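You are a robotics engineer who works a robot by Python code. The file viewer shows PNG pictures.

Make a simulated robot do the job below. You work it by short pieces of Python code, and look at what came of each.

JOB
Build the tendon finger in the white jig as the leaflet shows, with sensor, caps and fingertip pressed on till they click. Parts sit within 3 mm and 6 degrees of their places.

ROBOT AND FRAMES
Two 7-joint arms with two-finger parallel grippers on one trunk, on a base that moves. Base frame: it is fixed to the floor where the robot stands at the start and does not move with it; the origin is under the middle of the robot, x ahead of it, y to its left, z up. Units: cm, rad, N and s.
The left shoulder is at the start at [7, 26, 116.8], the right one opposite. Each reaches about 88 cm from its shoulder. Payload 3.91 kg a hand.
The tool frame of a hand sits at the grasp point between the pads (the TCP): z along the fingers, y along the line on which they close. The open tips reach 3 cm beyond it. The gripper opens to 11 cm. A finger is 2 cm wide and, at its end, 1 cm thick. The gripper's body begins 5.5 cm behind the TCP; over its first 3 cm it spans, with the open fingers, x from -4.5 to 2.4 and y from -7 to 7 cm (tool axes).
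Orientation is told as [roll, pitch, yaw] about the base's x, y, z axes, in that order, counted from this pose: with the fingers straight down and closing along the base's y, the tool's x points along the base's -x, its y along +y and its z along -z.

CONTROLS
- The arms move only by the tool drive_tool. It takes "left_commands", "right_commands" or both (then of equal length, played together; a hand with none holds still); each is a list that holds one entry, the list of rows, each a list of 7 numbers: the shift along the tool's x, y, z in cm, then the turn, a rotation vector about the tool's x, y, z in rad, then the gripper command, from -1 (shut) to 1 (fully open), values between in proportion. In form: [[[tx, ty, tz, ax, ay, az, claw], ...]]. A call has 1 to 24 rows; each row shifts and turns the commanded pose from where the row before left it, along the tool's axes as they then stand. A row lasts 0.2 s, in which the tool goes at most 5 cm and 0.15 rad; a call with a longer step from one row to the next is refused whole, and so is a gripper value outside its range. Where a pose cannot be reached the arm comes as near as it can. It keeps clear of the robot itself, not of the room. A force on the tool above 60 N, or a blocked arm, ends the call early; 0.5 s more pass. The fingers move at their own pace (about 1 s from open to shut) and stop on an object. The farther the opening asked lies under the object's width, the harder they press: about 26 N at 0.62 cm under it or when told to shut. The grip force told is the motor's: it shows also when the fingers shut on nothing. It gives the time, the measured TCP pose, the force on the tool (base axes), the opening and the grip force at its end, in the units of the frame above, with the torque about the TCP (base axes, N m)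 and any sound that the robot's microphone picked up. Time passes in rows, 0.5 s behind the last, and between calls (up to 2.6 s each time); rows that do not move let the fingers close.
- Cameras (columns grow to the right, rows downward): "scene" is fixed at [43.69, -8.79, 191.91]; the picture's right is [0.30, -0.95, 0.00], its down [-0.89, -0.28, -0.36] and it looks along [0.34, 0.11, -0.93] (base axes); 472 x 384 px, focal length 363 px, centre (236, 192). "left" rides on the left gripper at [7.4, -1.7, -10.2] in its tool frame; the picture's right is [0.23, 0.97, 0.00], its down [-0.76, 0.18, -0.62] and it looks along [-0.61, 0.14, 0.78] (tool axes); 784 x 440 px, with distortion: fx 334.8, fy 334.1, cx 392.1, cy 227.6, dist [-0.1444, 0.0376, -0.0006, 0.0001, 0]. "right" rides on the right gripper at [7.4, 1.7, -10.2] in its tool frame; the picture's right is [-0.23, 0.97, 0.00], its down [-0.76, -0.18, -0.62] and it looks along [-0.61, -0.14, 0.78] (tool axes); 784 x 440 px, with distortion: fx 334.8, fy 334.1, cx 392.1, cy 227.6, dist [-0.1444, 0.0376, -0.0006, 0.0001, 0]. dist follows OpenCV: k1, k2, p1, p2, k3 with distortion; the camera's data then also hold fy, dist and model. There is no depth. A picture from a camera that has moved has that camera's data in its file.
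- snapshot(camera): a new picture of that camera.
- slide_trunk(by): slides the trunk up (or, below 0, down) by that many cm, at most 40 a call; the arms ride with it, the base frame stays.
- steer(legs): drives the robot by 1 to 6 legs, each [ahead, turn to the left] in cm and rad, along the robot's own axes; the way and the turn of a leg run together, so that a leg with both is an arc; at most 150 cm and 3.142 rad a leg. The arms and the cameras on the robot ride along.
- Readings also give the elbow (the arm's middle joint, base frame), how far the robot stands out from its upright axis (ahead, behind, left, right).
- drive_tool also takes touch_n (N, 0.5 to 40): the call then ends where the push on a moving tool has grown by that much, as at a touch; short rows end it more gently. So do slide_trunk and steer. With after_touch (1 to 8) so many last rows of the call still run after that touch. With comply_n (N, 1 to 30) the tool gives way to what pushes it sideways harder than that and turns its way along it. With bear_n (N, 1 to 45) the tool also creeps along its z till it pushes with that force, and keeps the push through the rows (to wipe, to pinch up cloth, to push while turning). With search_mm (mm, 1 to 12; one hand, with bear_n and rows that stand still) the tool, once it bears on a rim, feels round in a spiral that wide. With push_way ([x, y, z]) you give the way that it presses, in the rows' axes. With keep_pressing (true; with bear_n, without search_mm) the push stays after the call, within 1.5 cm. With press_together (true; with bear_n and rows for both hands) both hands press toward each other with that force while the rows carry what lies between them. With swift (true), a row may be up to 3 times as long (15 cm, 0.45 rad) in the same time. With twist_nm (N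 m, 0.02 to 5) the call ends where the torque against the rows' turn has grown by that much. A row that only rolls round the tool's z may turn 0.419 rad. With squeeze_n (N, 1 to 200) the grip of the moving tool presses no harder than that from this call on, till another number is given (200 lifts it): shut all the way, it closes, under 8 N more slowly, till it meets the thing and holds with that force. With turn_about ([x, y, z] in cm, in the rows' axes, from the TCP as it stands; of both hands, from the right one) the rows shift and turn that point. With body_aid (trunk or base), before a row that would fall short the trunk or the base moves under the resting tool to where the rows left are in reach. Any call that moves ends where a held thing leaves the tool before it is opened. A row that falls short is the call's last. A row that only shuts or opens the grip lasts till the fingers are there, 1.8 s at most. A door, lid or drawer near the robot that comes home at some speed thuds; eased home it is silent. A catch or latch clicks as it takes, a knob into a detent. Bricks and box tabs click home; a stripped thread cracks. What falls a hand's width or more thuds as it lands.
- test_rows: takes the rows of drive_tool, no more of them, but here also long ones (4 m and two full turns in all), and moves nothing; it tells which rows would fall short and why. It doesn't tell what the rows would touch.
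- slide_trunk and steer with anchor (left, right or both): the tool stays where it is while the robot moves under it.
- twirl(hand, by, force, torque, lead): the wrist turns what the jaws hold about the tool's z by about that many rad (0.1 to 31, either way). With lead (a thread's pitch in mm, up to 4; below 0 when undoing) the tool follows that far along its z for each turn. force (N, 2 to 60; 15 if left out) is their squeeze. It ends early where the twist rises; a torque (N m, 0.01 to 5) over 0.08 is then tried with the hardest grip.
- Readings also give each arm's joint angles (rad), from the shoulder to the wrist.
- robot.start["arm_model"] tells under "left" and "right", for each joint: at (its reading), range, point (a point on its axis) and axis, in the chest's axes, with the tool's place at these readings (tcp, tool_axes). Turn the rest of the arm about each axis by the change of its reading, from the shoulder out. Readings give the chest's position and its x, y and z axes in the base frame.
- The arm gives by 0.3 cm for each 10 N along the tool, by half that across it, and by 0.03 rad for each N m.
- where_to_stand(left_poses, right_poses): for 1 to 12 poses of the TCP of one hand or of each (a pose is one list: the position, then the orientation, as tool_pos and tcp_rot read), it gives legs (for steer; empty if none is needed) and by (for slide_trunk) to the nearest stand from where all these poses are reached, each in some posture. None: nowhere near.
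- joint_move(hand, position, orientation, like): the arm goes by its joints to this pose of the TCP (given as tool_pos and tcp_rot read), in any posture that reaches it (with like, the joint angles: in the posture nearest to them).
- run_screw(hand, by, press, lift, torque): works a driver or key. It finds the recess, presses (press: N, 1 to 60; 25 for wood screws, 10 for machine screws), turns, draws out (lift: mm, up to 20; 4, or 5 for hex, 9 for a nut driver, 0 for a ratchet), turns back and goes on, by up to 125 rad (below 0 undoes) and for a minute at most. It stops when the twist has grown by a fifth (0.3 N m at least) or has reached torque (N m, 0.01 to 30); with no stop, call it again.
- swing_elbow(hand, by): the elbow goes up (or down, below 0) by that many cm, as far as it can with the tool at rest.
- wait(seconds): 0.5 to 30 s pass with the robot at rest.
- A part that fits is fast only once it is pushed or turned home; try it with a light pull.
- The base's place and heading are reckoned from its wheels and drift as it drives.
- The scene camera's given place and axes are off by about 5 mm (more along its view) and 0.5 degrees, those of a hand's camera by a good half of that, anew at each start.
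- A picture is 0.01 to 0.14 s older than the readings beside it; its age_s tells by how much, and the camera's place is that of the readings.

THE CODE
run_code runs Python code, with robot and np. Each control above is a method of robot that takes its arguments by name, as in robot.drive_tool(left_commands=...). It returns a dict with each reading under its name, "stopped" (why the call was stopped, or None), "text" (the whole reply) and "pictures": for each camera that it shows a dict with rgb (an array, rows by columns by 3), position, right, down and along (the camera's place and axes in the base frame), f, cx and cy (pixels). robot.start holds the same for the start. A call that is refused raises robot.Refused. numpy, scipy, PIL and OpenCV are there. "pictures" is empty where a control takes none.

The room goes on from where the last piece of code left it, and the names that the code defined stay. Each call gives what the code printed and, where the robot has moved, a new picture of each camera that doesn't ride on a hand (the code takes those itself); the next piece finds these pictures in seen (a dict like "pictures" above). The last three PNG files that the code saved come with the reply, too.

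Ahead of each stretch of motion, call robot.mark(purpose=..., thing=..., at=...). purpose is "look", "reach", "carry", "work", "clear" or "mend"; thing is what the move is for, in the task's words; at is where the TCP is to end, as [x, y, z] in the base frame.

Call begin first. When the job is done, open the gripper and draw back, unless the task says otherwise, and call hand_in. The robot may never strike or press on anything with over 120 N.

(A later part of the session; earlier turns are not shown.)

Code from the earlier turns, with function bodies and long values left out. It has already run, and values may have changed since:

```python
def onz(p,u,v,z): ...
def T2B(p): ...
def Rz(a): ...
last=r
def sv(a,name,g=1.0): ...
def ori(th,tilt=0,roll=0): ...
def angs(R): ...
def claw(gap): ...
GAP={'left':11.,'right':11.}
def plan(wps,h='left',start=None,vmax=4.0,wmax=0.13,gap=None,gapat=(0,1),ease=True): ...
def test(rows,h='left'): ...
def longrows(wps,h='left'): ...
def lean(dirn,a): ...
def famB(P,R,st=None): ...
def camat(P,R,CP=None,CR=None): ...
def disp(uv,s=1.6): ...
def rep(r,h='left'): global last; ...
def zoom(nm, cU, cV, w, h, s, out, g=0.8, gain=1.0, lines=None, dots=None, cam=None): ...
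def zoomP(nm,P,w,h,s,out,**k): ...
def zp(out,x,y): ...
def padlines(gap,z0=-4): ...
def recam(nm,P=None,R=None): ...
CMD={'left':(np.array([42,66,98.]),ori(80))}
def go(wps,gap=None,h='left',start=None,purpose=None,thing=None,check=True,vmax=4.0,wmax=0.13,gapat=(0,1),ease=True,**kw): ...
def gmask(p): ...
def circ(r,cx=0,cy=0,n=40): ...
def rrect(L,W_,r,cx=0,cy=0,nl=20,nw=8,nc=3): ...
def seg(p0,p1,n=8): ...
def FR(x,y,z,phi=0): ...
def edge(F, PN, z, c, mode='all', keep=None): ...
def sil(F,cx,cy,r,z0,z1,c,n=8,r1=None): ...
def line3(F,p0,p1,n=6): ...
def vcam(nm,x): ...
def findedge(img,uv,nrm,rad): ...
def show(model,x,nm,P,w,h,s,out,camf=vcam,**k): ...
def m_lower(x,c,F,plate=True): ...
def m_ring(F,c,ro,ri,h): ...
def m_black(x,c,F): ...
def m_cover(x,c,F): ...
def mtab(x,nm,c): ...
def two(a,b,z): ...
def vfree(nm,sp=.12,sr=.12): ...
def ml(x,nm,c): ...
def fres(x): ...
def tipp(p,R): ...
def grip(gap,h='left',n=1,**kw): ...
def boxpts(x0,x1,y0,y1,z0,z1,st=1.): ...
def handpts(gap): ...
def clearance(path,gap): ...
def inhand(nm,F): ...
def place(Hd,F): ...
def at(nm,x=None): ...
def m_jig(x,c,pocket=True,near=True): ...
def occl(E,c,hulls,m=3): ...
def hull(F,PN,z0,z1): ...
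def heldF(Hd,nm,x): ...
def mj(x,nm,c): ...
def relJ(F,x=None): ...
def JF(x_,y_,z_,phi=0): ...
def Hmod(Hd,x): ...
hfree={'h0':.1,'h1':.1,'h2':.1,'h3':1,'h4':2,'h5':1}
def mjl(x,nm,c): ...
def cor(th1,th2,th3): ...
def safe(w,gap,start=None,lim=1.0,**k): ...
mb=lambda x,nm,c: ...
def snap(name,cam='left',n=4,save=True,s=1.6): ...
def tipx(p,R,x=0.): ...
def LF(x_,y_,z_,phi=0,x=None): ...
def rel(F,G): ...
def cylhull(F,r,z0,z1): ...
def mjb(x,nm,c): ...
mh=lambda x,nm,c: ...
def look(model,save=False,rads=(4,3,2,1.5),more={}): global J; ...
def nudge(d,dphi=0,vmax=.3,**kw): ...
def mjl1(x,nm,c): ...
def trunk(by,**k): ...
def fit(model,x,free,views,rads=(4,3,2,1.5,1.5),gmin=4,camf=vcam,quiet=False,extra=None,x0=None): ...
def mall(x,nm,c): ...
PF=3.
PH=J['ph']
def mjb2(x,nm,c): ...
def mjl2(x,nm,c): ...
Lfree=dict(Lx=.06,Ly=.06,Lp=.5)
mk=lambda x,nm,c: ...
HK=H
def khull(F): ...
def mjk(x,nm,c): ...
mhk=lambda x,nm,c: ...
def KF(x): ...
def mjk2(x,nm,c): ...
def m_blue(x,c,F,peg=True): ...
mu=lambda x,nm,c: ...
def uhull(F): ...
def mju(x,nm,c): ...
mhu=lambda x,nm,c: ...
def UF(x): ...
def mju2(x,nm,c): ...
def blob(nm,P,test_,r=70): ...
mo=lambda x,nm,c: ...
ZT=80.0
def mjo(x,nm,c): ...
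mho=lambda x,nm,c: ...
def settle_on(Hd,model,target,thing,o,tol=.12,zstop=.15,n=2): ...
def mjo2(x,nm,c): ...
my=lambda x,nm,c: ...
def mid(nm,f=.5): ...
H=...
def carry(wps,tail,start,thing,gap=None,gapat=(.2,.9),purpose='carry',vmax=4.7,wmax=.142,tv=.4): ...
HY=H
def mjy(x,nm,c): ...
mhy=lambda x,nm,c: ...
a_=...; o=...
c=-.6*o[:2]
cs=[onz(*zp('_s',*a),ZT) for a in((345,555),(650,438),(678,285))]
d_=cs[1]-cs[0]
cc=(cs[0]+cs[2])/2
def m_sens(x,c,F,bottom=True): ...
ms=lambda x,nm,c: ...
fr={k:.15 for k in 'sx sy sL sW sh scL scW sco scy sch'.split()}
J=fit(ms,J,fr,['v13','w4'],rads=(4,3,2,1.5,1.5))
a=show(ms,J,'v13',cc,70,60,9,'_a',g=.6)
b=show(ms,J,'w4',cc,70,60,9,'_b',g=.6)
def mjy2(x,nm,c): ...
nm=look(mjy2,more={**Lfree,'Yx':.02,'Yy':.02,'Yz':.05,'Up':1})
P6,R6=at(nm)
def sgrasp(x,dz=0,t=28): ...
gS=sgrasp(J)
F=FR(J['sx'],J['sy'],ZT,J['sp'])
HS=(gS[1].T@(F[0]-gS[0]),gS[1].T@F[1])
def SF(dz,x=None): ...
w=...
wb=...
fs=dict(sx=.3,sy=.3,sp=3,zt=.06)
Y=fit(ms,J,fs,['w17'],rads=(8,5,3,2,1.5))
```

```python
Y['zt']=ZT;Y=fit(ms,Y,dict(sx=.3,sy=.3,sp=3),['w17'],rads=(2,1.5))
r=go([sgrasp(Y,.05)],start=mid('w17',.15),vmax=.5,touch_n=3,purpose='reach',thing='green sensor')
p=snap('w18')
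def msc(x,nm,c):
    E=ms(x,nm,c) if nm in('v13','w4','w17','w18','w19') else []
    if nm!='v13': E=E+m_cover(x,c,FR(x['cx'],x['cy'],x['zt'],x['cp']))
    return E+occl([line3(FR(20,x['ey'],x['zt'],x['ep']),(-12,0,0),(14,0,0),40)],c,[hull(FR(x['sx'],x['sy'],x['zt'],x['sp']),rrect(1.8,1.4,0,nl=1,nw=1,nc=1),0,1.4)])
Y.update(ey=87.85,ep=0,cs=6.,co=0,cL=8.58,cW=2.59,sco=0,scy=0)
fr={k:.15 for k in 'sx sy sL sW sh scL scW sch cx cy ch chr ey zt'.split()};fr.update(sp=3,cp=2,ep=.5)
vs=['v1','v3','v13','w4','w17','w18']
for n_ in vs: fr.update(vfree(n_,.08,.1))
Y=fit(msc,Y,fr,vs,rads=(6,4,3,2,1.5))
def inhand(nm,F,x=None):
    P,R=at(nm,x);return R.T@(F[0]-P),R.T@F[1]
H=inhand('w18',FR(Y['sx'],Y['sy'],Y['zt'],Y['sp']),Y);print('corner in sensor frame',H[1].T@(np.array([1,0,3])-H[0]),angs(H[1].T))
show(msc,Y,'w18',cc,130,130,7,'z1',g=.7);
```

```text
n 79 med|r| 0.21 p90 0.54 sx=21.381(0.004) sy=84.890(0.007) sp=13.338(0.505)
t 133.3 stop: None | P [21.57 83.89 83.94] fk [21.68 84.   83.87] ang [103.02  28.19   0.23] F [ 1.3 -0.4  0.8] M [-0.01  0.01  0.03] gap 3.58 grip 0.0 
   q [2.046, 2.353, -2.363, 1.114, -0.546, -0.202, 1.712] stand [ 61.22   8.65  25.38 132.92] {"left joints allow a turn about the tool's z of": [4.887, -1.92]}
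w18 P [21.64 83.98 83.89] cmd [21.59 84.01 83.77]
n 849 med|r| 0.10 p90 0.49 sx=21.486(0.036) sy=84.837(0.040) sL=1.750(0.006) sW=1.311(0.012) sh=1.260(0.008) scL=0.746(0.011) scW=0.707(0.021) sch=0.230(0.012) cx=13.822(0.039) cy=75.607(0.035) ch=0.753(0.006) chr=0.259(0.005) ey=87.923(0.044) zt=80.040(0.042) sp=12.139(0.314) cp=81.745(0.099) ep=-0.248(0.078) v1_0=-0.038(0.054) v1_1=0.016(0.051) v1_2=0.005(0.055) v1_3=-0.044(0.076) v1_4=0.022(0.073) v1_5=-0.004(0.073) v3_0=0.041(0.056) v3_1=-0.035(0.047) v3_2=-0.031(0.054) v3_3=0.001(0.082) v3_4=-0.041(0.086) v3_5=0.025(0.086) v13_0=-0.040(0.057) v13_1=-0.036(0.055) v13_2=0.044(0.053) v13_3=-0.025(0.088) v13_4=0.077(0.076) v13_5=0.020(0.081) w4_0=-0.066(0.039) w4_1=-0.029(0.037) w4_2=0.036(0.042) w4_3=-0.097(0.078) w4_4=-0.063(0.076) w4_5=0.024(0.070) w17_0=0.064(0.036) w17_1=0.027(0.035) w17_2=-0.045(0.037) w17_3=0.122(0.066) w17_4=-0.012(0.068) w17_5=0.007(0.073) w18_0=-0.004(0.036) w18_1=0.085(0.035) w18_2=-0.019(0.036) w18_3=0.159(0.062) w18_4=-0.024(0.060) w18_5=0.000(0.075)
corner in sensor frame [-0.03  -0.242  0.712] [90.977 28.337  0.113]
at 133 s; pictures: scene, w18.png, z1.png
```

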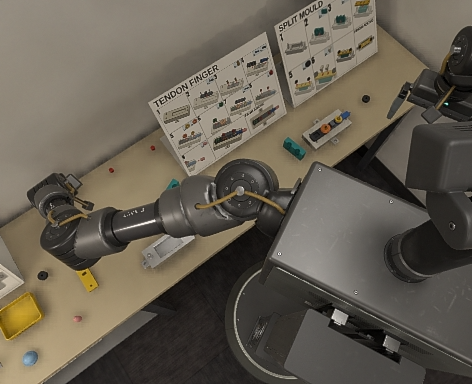

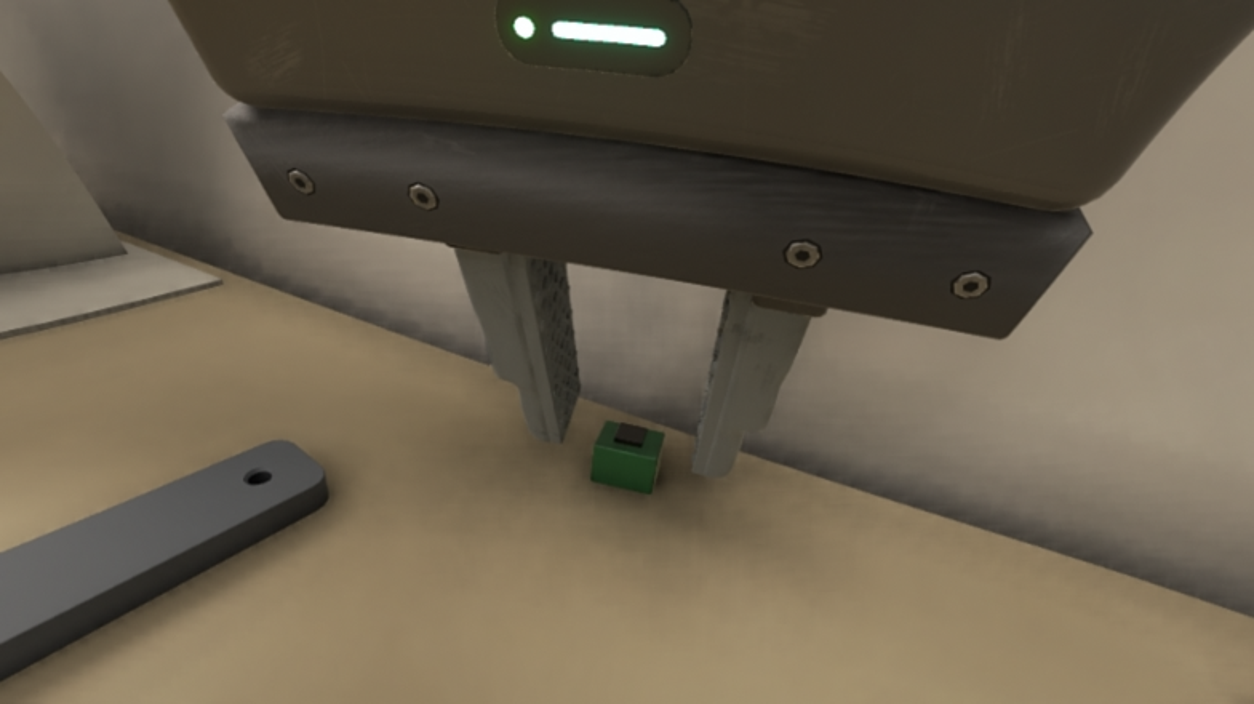

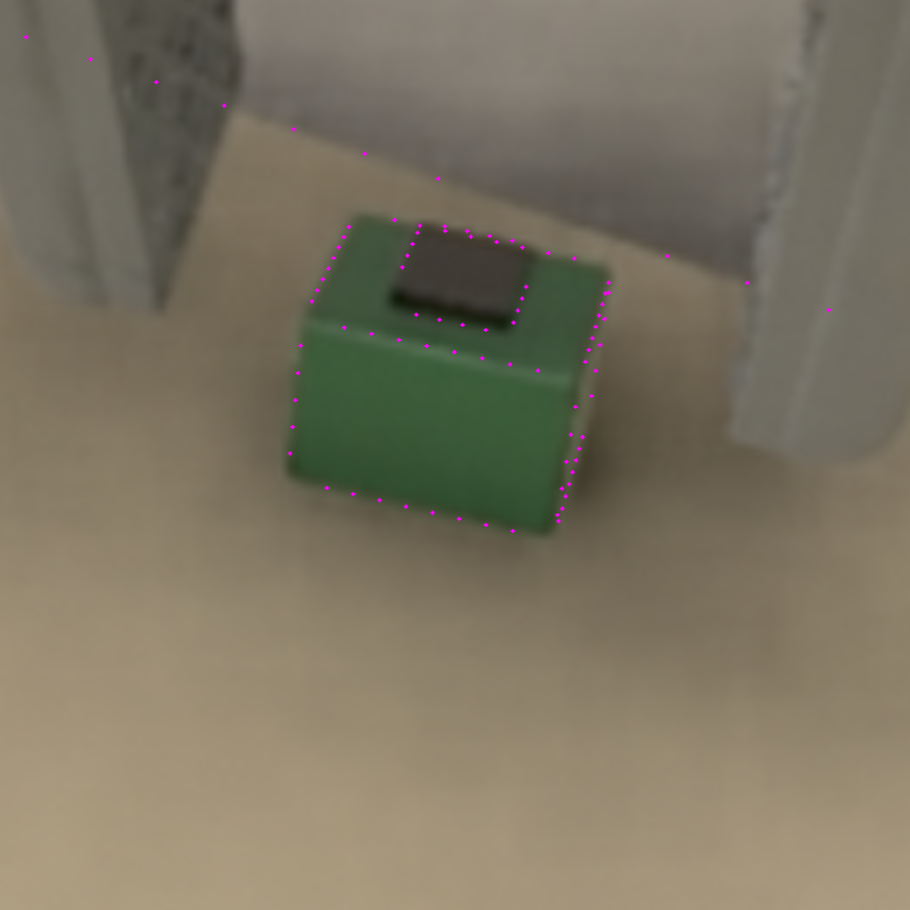

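```python
for k in 'sx sy sp sL sW sh scL scW sch sco scy cx cy cp ch chr cs co cL cW ey ep'.split(): J[k]=Y[k]
grip(0);p=snap('w19',save=False)
Y=fit(msc,Y,{**vfree('w19',.08,.1),'sx':.1,'sy':.1,'sp':2},['w19'],rads=(4,3,2,1.5))
HS=inhand('w19',FR(Y['sx'],Y['sy'],Y['zt'],Y['sp']),Y);print('corner in sensor frame',HS[1].T@(np.array([1,0,3])-HS[0]),angs(HS[1].T))
show(msc,Y,'w19',cc,130,130,7,'z1',g=.7)
def m_pocket(x,c,F):
    cx_=x['kpo'];L,W_,ch,h=x['kqL'],x['kqW'],x['kqc'],x['kh']
    return [edge(F,rrect(L+2*ch,W_+2*ch,0,cx_,nl=8,nw=8,nc=0),h,c,'front'),edge(F,rrect(L,W_,0,cx_,nl=8,nw=8,nc=0),h-ch,c,'back'),edge(F,rrect(L,W_,0,cx_,nl=8,nw=8,nc=0),h-x['kqd'],c,'back',keep=lambda P,N:((F[1].T@(c['position']-F[0]))[:2]-P).__mul__(N).sum(1)<-4)]
def m_black(x,c,F):
    o=rrect(x['kL'],x['kW'],x['kr'],x['ko']);h=x['kh']
    return [edge(F,o,h,c,'wide'),edge(F,o,0,c,'front'),edge(F,circ(x['khr'],n=24),h-.05,c)]+m_pocket(x,c,F)
J.update(kqL=1.85,kqW=1.45,kqc=.08,kqd=.6)
def mkk(x,nm,c): return m_black(x,c,heldF(Hmod(HK,x),nm,x)) if nm in('v24','v27','w6') else mk(x,nm,c)
fr={k:.1 for k in 'kqL kqW kqd kpo ko kx ky kL khr'.split()};fr.update(kqc=.03,kp=1,**hfree)
vs=['v3','w4','w5','w6','v24','v27']
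for n_ in vs[:3]: fr.update(vfree(n_,.08,.1))
Y2=fit(mkk,J,fr,vs,rads=(4,2,1.5,1.2))
a=show(mkk,Y2,'v27',(99.9,51,83.3),70,70,8,'_a',g=.5);b=show(mkk,Y2,'v3',(26.3,73.1,80.9),70,70,8,'_b',g=.5);sv(np.hstack([a,b]),'z2.png')
```

```text
t 134.1 stop: None | P [21.64 83.99 83.85] fk [21.79 84.12 83.87] ang [103.53  28.25   0.06] F [ 0.   0.5 -1.1] M [ 0.02 -0.01  0.02] gap 1.66 grip 26.4 
   q [2.049, 2.351, -2.363, 1.114, -0.548, -0.208, 1.717] stand [ 61.24   8.67  25.38 132.92] {'left_mean force': [-0.09, -0.24, -0.05], 'right_mean force': [0.01, -0.3, -0.16], "left joints allow a turn about the tool's z of": [4.887, -1.92]}
w19 P [21.72 84.07 83.82] cmd [21.59 84.01 83.77]
n 155 med|r| 0.12 p90 0.60 w19_0=-0.045(0.024) w19_1=0.012(0.017) w19_2=0.010(0.015) w19_3=0.110(0.061) w19_4=0.058(0.052) w19_5=0.015(0.073) sx=21.503(0.020) sy=84.855(0.010) sp=12.107(0.704)
corner in sensor frame [-0.011 -0.256  0.676] [91.464 28.282  0.082]
n 705 med|r| 0.14 p90 0.54 kqL=1.864(0.008) kqW=1.455(0.007) kqd=0.629(0.011) kpo=3.825(0.009) ko=2.329(0.006) kx=22.713(0.043) ky=71.767(0.043) kL=7.397(0.013) khr=0.640(0.003) kqc=0.043(0.005) kp=21.544(0.087) h0=0.036(0.013) h1=-0.010(0.007) h2=-0.042(0.029) h3=0.148(0.406) h4=0.421(0.200) h5=-0.187(0.080) v3_0=0.022(0.048) v3_1=0.005(0.045) v3_2=-0.110(0.038) v3_3=0.009(0.094) v3_4=-0.038(0.088) v3_5=0.016(0.084) w4_0=-0.052(0.044) w4_1=-0.005(0.043) w4_2=0.022(0.029) w4_3=0.009(0.099) w4_4=-0.011(0.096) w4_5=0.026(0.084) w5_0=0.023(0.043) w5_1=0.037(0.043) w5_2=-0.054(0.021) w5_3=0.002(0.098) w5_4=-0.001(0.094) w5_5=-0.046(0.082)
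at 134 s; pictures: scene, z1.png, z2.png
```

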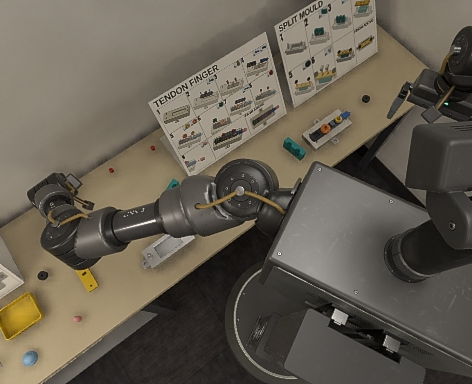

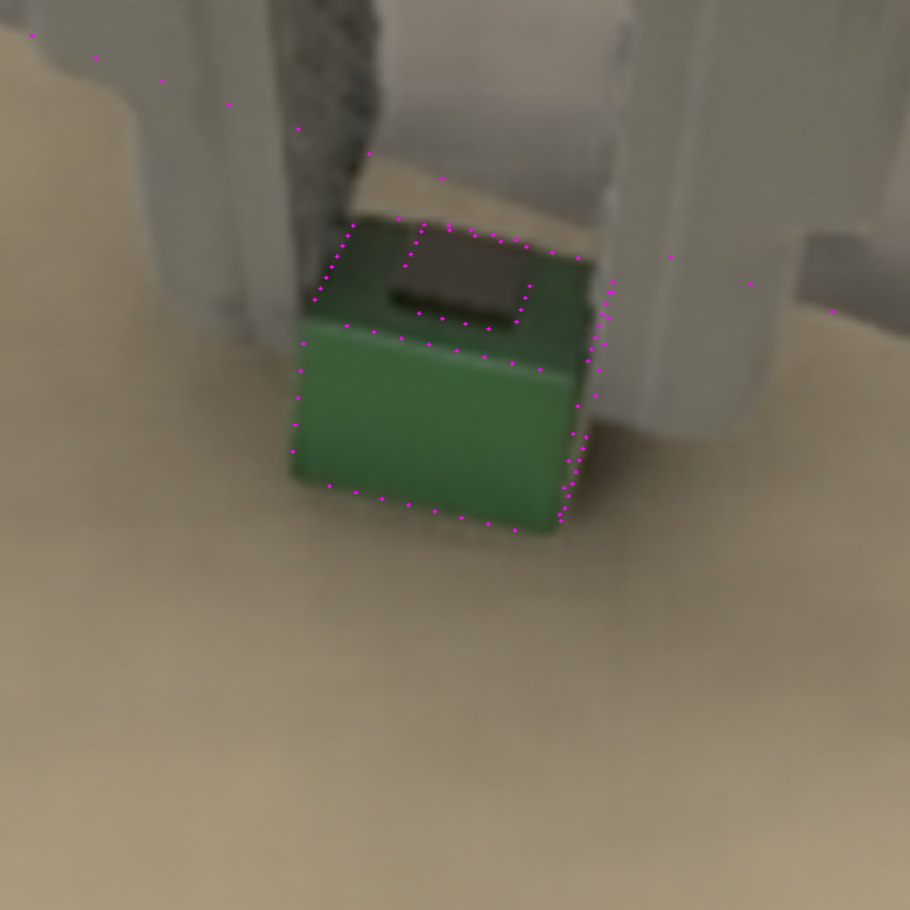

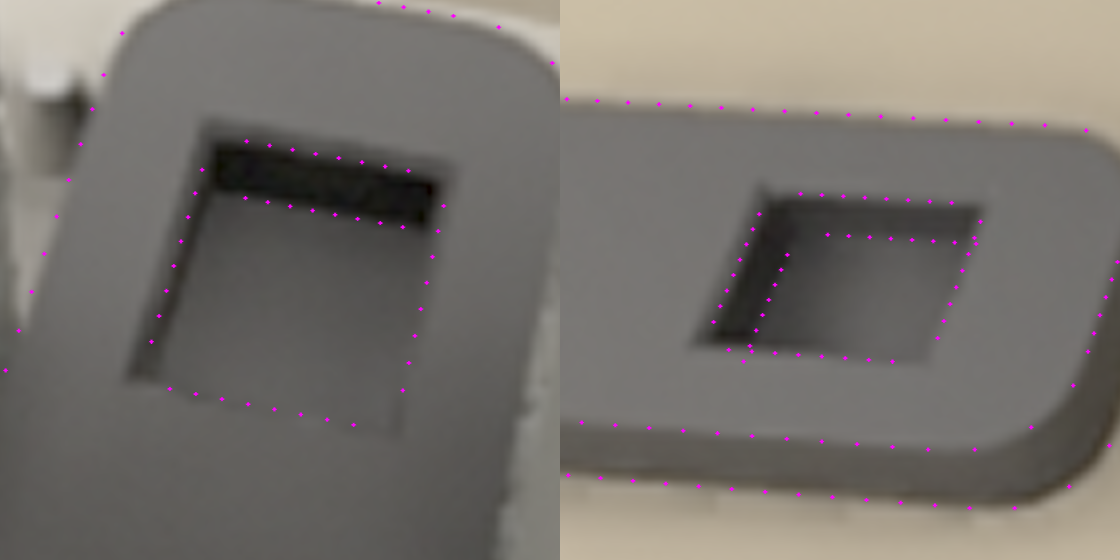

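```python
J.update(kqL=1.85,kqW=1.45,kqc=.06,kqd=.61,kpo=3.8,khr=.635)
HS=(HS[0],HS[1]@Rz(.9))
P6,R6=at('w19')
wb=[(P6+[.2,-.7,2.6],R6),((32,73,91),ori(70,18)),((52,62,92),ori(24,8)),((72,57,92),ori(-26,12)),((92,52.6,91),ori(-76,24)),place(HS,SF(2.4))]
r=carry(wb,place(HS,SF(1.1)),(P6,R6),'green sensor',wmax=.146)
def shull(F): return hull(F,rrect(1.8,1.4,0,nl=1,nw=1,nc=1),0,1.45)
def mjs(x,nm,c): return occl(mjy2(x,nm,c),c,[shull(heldF(HS,nm,x))])
nm=look(mjs,save=True,rads=(6,4,3,2,1.5),more={**Lfree,'Kp':1})
mhs=lambda x,nm,c:m_sens(x,c,heldF(Hmod(HS,x),nm,x))
Y=fit(mhs,J,dict(h0=.1,h1=.1,h4=2),[nm],rads=(3,2,1.5))
print(rel(heldF(HS,nm,J),SF(0)),rel(heldF(Hmod(HS,Y),nm,J),SF(0)))
show(lambda x,nm,c:mjs(x,nm,c)+mhs(x,nm,c),Y,nm,(102,51,84),300,200,4,'z1',g=.7);
```

```text
31 {'leaf': 4.8, 'leaf2': 4.8, 'leaf3': 16.9, 'wall': 1.2, 'table': 2.3}
7 every row is in reach
t 139.9 stop: None | P [91.09 52.26 91.14] fk [91.17 52.24 91.14] ang [-75.    23.78   0.23] F [0.4 0.4 0. ] M [0.02 0.02 0.01] gap 1.66 grip 25.6 
   q [1.428, 0.836, -2.009, 1.782, -0.775, 0.106, 0.717] stand [ 61.25   8.69  25.38 132.87] {"left joints allow a turn about the tool's z of": [3.84, -2.269]}
t 142.3 stop: None | P [99.65 51.27 88.11] fk [99.6  51.29 88.26] ang [-90.13  28.13   0.29] F [-1.1 -0.3 -0.4] M [-0.   -0.01 -0.01] gap 1.66 grip 25.8 
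   q [1.389, 0.538, -2.04, 1.3, -0.801, 0.45, 0.396] stand [ 61.19   8.69  25.38 132.88] {"left joints allow a turn about the tool's z of": [3.665, -2.967]}
v44 P [99.67 51.29 88.18] cmd [99.89 51.83 88.18]
n 590 med|r| 0.26 p90 1.04 v44_0=-0.033(0.006) v44_1=0.006(0.008) v44_2=0.035(0.009) v44_3=-0.016(0.059) v44_4=0.035(0.041) v44_5=-0.027(0.042) Lx=0.010(0.006) Ly=0.047(0.005) Lp=0.270(0.060) Kp=0.160(0.147)
n 51 med|r| 0.33 p90 0.78 h0=0.001(0.011) h1=0.029(0.006) h4=-0.749(0.651)
(array([0.234, 0.533, 1.134]), array([-0.08,  0.08, -0.82])) (array([0.205, 0.533, 1.134]), array([ 0.67,  0.09, -0.82]))
at 142 s; pictures: scene, v44.png, z1.png
```

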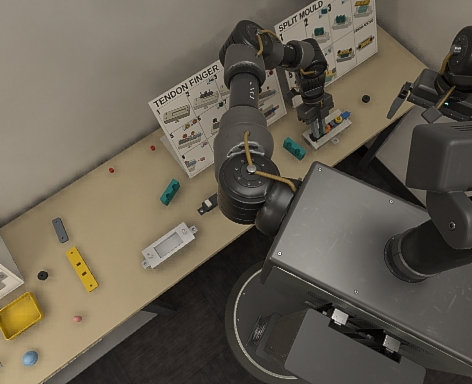

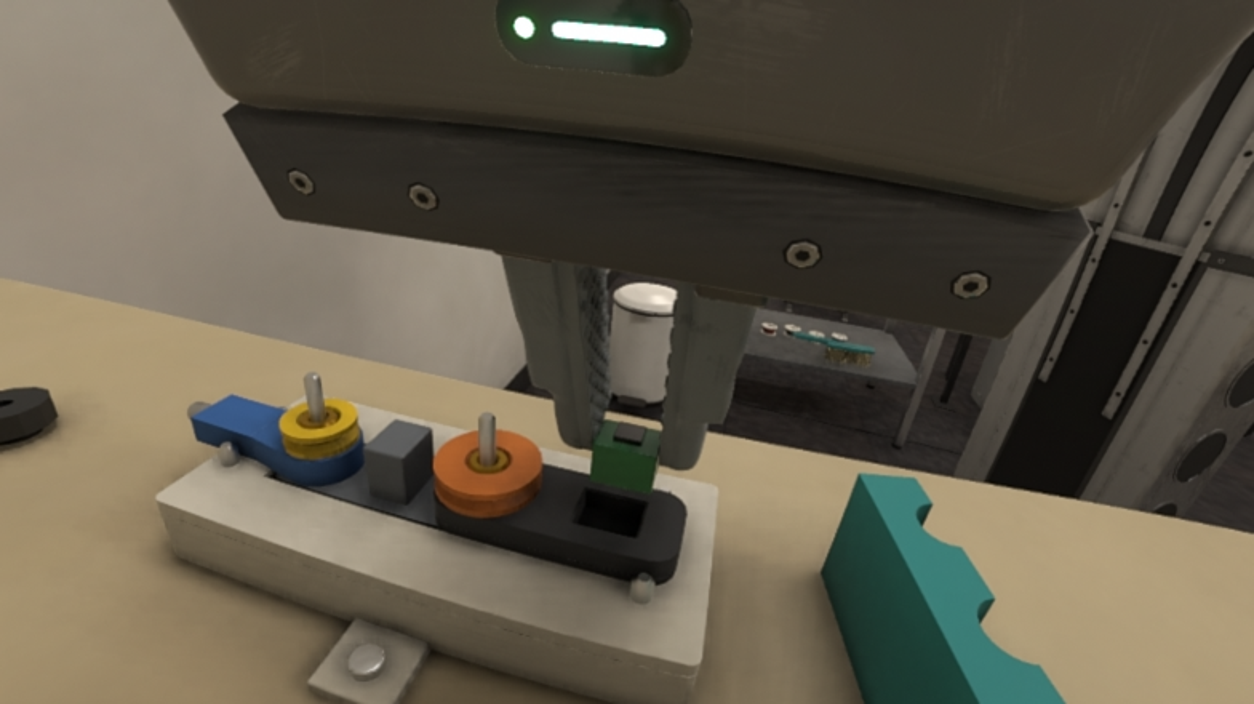

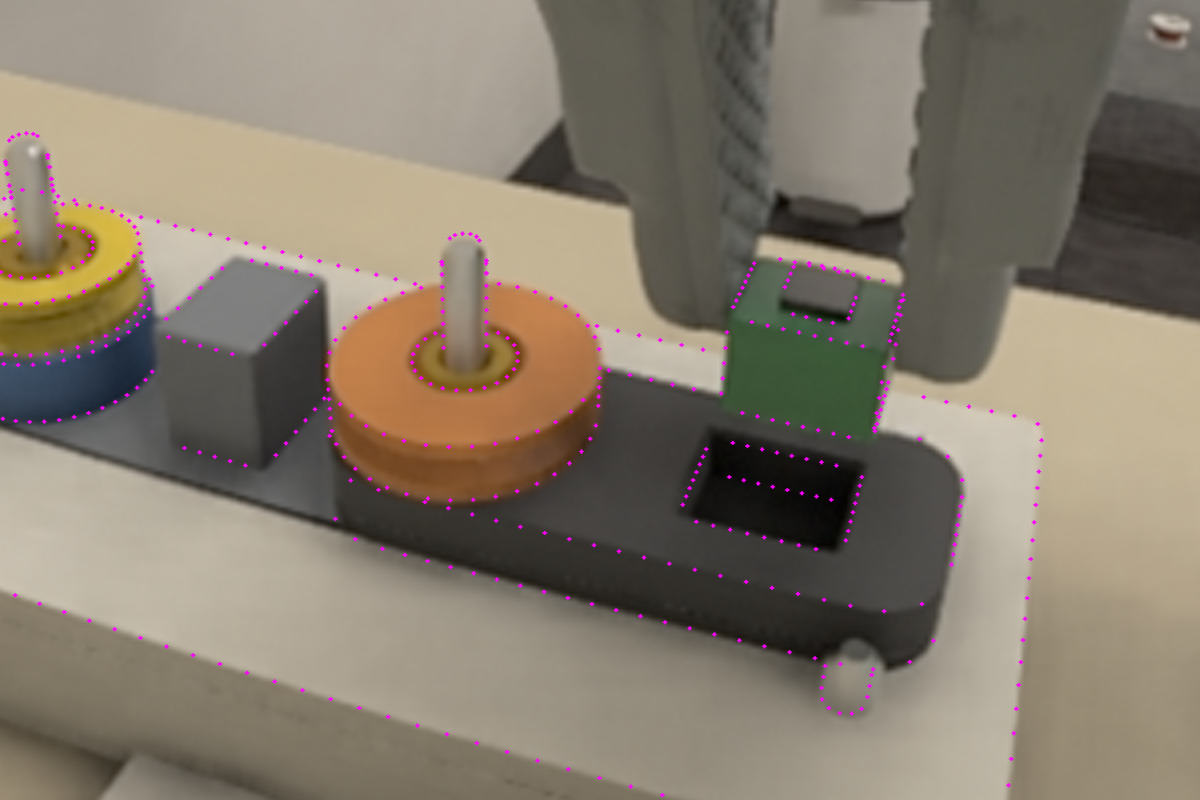

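```python
Y=fit(mjs,J,{**vfree(nm),**Lfree,'Kp':1,'Kx':.04,'Ky':.04,'Kz':.06,'Oz':.05,'Yz':.05,'Uz':.05,'Up':1,'ph':.1,'bh':.1,'Lz':.05},[nm],rads=(2,1.5,1.5))
print(rel(heldF(HS,nm,Y),SF(0,Y)))
show(lambda x,nm,c:mjs(x,nm,c)+mhs(x,nm,c),Y,nm,(100,51,83.8),130,130,8,'z1',g=.5);
```

```text
n 587 med|r| 0.19 p90 0.73 v44_0=-0.028(0.007) v44_1=0.014(0.009) v44_2=0.037(0.011) v44_3=-0.102(0.059) v44_4=0.063(0.050) v44_5=-0.047(0.045) Lx=-0.014(0.011) Ly=0.081(0.015) Lp=0.315(0.115) Kp=-0.595(0.199) Kx=0.007(0.011) Ky=0.003(0.025) Kz=0.004(0.027) Oz=0.060(0.014) Yz=0.054(0.013) Uz=-0.014(0.014) Up=-1.449(0.166) ph=3.817(0.016) bh=2.265(0.015) Lz=-0.365(0.018)
(array([0.228, 0.6  , 1.069]), array([ 0.  ,  0.06, -0.13]))
at 142 s; pictures: z1.png
```

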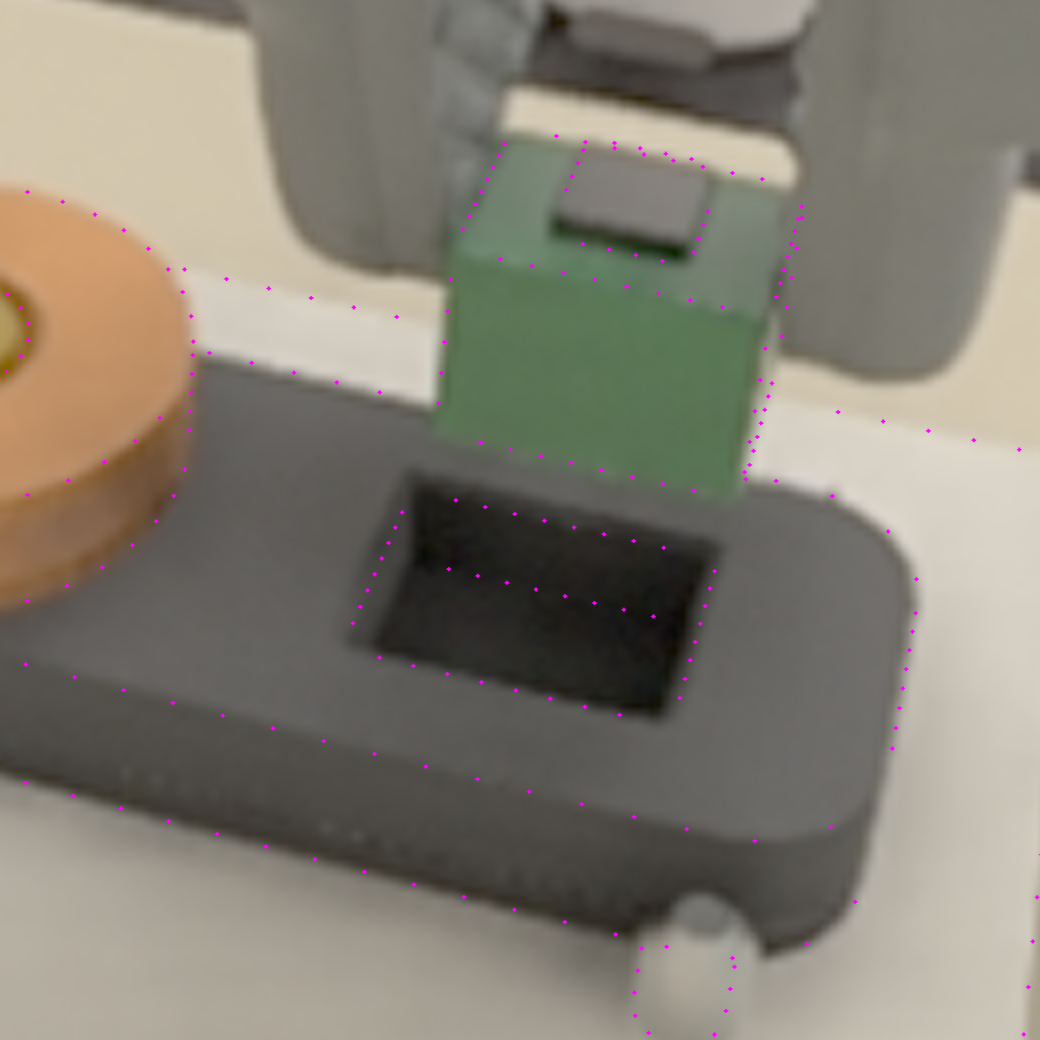

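```python
J=Y;PH=J['ph']
HS=Hmod(HS,{'h1':.02})
Kfree={**Lfree,'Kp':.6,'Kx':.02,'Ky':.02}
nudge([(.19,.55,-.35),(.19,.55,-.8)],vmax=.25,purpose='carry',thing='green sensor')
nm=look(mjs,more=Kfree);o,a_=rel(heldF(HS,nm,J),SF(0));print(o,a_)
show(lambda x,nm,c:mjs(x,nm,c)+mhs(x,nm,c),J,nm,(100,51,83.8),130,130,8,'z1',g=.5);
```

```text
t 144.0 stop: None | P [99.72 51.82 87.47] fk [99.71 51.8  87.53] ang [-90.13  28.13   0.17] F [0.1 0.4 0.3] M [ 0.03 -0.02  0.02] gap 1.66 grip 26.4 
   q [1.377, 0.527, -2.049, 1.26, -0.796, 0.468, 0.374] stand [ 61.19   8.69  25.38 132.88] {"left joints allow a turn about the tool's z of": [3.665, -2.967]}
v45 P [99.76 51.81 87.53] cmd [100.08  52.38  87.38]
n 556 med|r| 0.21 p90 0.79 v45_0=-0.015(0.006) v45_1=0.030(0.009) v45_2=-0.043(0.010) v45_3=-0.170(0.065) v45_4=0.057(0.041) v45_5=0.016(0.044) Lx=-0.013(0.007) Ly=0.080(0.006) Lp=0.285(0.064) Kp=-0.694(0.173) Kx=0.007(0.008) Ky=0.003(0.010)
[0.111 0.081 0.338] [ 0.06  0.04 -0.01]
at 144 s; pictures: scene, z1.png
```

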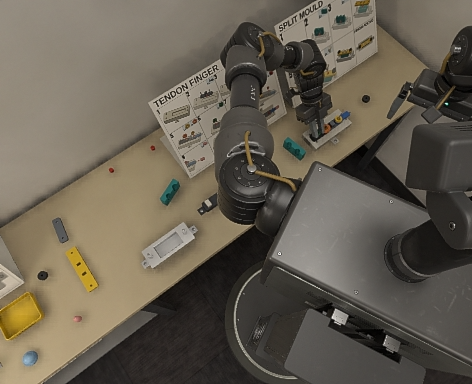

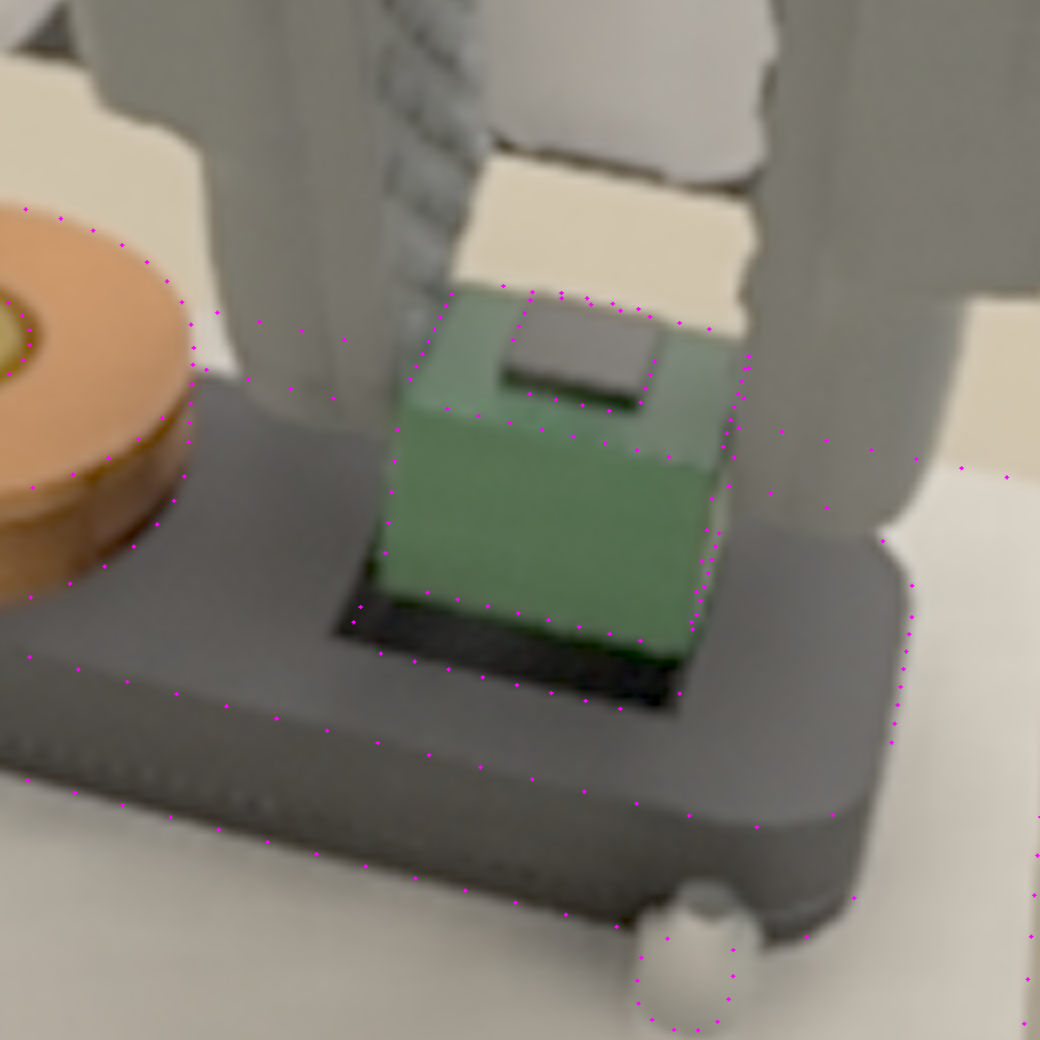

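```python
nudge([(.10,.08,-.22),(.10,.08,-.5),(.10,.08,-1.1)],vmax=.15,touch_n=4,purpose='carry',thing='green sensor')
nm=look(mjs,more=Kfree);o,a_=rel(heldF(HS,nm,J),SF(0));print(o,a_)
mhs2=lambda x,nm,c:m_sens(x,c,heldF(Hmod(HS,x),nm,x),bottom=False)
Y=fit(mhs2,J,dict(h0=.1,h1=.1,h4=5),[nm],rads=(3,2,1.5))
show(lambda x,nm,c:mjs(x,nm,c)+mhs2(x,nm,c),J,nm,(100,51,83.8),130,130,8,'z1',g=.5);
```

```text
t 145.6 stop: stopped in row 5 (left hand): the force on the tool changed by as much as was asked; the commanded pose now lies on the row's line, as far along as the tool got | P [99.9  52.08 87.15] fk [99.87 52.02 87.17] ang [-90.13  28.3    0.11] F [0.4 0.  1.6] M [-0.01  0.02  0.  ] gap 1.66 grip 25.8 
   q [1.37, 0.52, -2.051, 1.237, -0.794, 0.478, 0.365] stand [ 61.19   8.69  25.38 132.87] {"left joints allow a turn about the tool's z of": [3.665, -2.967], 'stopped in row 5 (left hand)': "the force on the tool changed by as much as was asked; the commanded pose now lies on the row's line, as far along as the tool got"}
v46 P [99.96 52.06 87.15] cmd [99.9  52.08 87.15]
n 533 med|r| 0.18 p90 0.89 v46_0=-0.060(0.006) v46_1=0.004(0.009) v46_2=0.026(0.010) v46_3=-0.091(0.067) v46_4=-0.027(0.040) v46_5=0.000(0.046) Lx=-0.004(0.008) Ly=0.085(0.006) Lp=0.151(0.066) Kp=-0.683(0.196) Kx=0.006(0.009) Ky=0.001(0.010)
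[-0.028 -0.127  0.03 ] [0.14 0.03 0.13]
n 34 med|r| 0.27 p90 0.69 h0=-0.010(0.012) h1=0.029(0.009) h4=-1.362(0.679)
at 146 s; pictures: scene, z1.png
```

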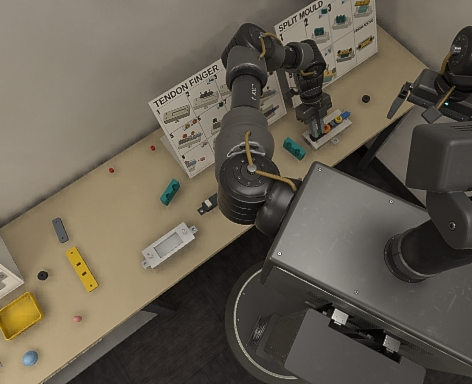

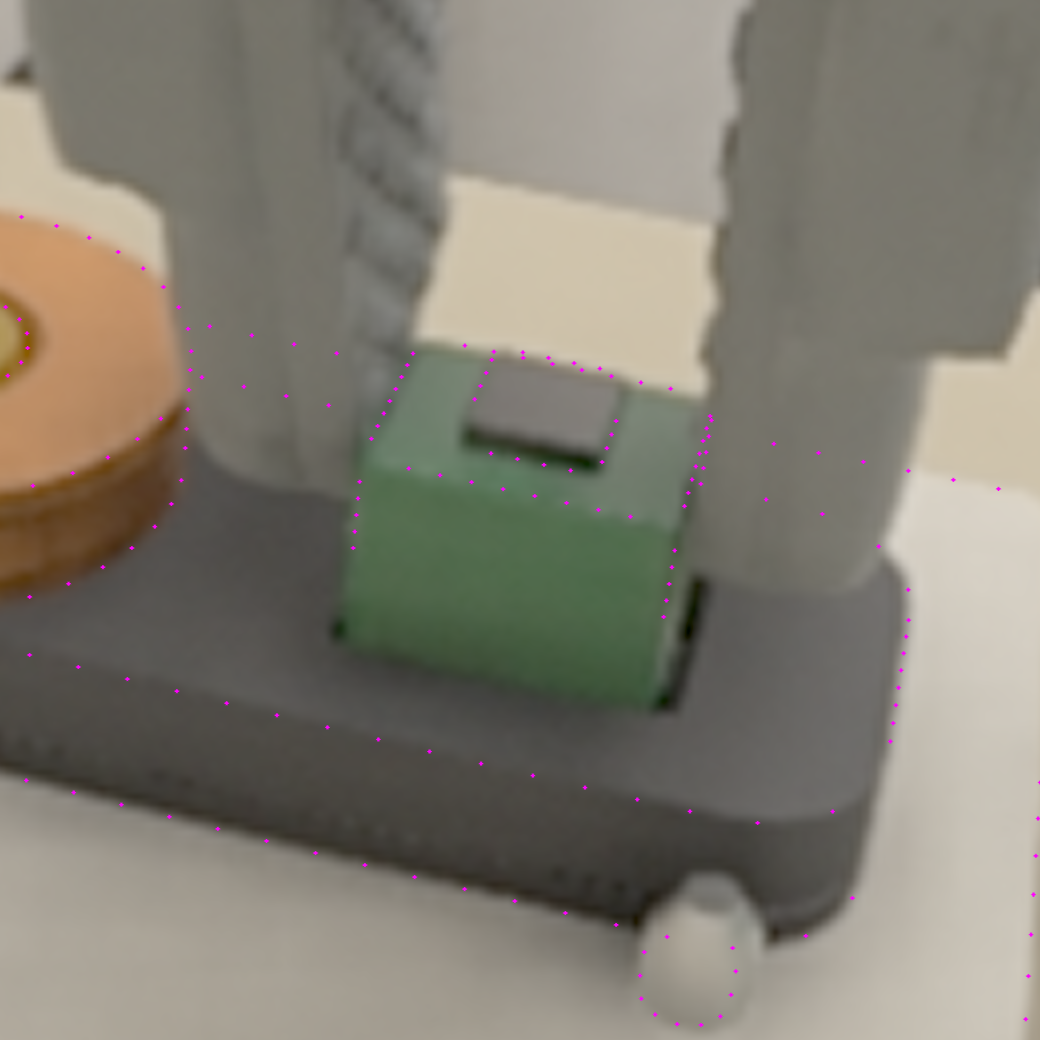

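```python
nudge([(-.03,-.13,-.02),(-.03,-.14,-.25),(-.03,-.14,-.85)],vmax=.15,touch_n=4,purpose='carry',thing='green sensor')
nm=look(mjs,more=Kfree);o,a_=rel(heldF(HS,nm,J),SF(0));print(o,a_)
Y=fit(mhs2,J,dict(h0=.1,h1=.1,h4=5),[nm],rads=(3,2,1.5))
show(lambda x,nm,c:mjs(x,nm,c)+mhs2(x,nm,c),J,nm,(100,51,83.8),130,130,8,'z1',g=.5);
```

```text
t 147.7 stop: None | P [100.03  51.87  86.52] fk [99.86 51.75 86.55] ang [-90.13  28.25   0.23] F [-1.5 -0.8  3.6] M [ 0.01 -0.01  0.01] gap 1.66 grip 25.7 
   q [1.356, 0.508, -2.053, 1.218, -0.789, 0.478, 0.36] stand [ 61.14   8.61  25.38 132.97] {"left joints allow a turn about the tool's z of": [3.665, -2.967], 'heard': 'snap'}
v47 P [99.96 51.86 86.51] cmd [99.87 51.94 86.3 ]
n 508 med|r| 0.24 p90 0.92 v47_0=-0.006(0.006) v47_1=0.029(0.009) v47_2=0.012(0.010) v47_3=-0.156(0.074) v47_4=0.128(0.040) v47_5=-0.039(0.046) Lx=0.012(0.008) Ly=0.090(0.006) Lp=0.088(0.070) Kp=-0.469(0.199) Kx=0.073(0.009) Ky=0.004(0.011)
[-0.005  0.057 -0.628] [0.09 0.02 0.  ]
n 33 med|r| 0.19 p90 0.61 h0=-0.014(0.012) h1=0.024(0.010) h4=-2.066(0.633)
at 148 s; pictures: scene, z1.png
```

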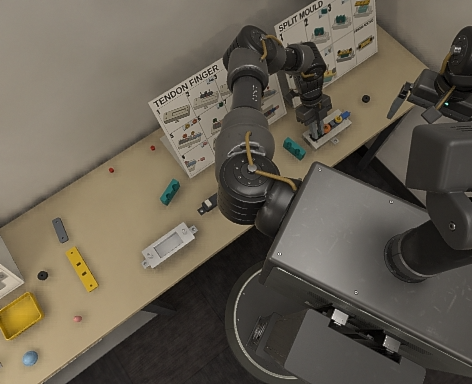

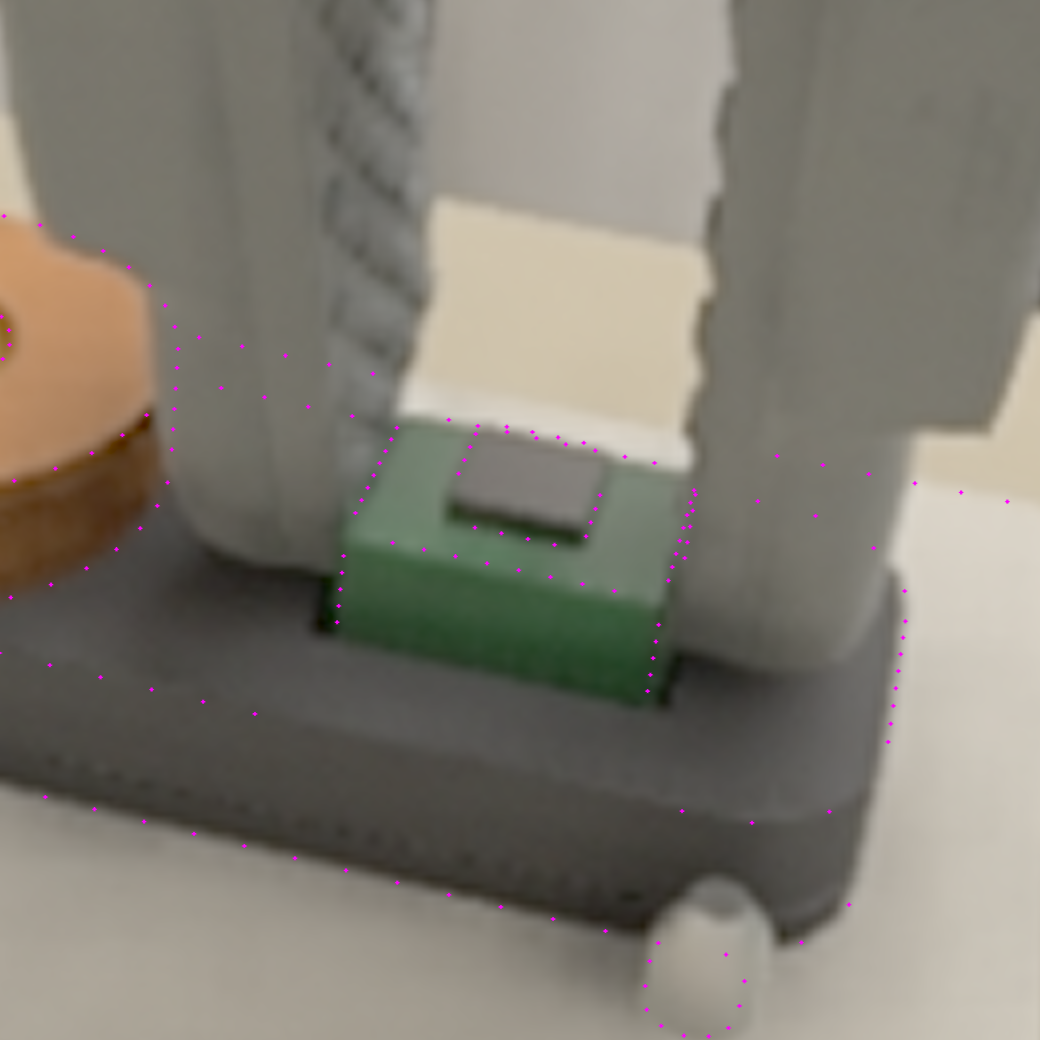

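```python
nudge([(0,0,-.15)],vmax=.1,purpose='work',thing='green sensor')
nudge([(0,0,.5)],vmax=.15,touch_n=12,purpose='work',thing='green sensor')
nm=look(mjs,more={**Kfree,'Kz':.2,'Oz':.2});o,a_=rel(heldF(HS,nm,J),SF(0));print(o,a_)
show(lambda x,nm,c:mjs(x,nm,c)+mhs2(x,nm,c),J,nm,(102,51,83.8),220,140,5.5,'z1',g=.5);
```

```text
t 148.5 stop: None | P [100.02  51.88  86.52] fk [99.83 51.69 86.44] ang [-90.07  28.25   0.29] F [-0.5 -0.3  7.9] M [ 0.    0.05 -0.01] gap 1.66 grip 25.8 
   q [1.354, 0.508, -2.053, 1.215, -0.787, 0.482, 0.356] stand [ 61.12   8.56  25.38 132.92] {"left joints allow a turn about the tool's z of": [3.665, -3.142]}
t 150.2 stop: None | P [100.03  51.85  86.81] fk [99.94 51.77 86.7 ] ang [-90.13  28.25   0.17] F [-0.  -0.5 -0.2] M [ 0.   -0.02  0.02] gap 1.66 grip 25.9 
   q [1.361, 0.515, -2.049, 1.229, -0.792, 0.475, 0.36] stand [ 61.25   8.58  25.38 132.8 ] {"left joints allow a turn about the tool's z of": [3.665, -2.967]}
v48 P [100.    51.84  86.74] cmd [99.87 51.94 86.65]
n 496 med|r| 0.22 p90 1.01 v48_0=-0.090(0.006) v48_1=0.067(0.009) v48_2=0.012(0.009) v48_3=-0.063(0.069) v48_4=0.055(0.041) v48_5=-0.011(0.046) Lx=-0.023(0.008) Ly=0.120(0.008) Lp=-0.108(0.084) Kp=-1.390(0.372) Kx=0.067(0.009) Ky=0.011(0.018) Kz=-0.054(0.026) Oz=0.300(0.009)
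[-0.006  0.148 -0.341] [0.   0.06 1.11]
at 150 s; pictures: scene, z1.png
```

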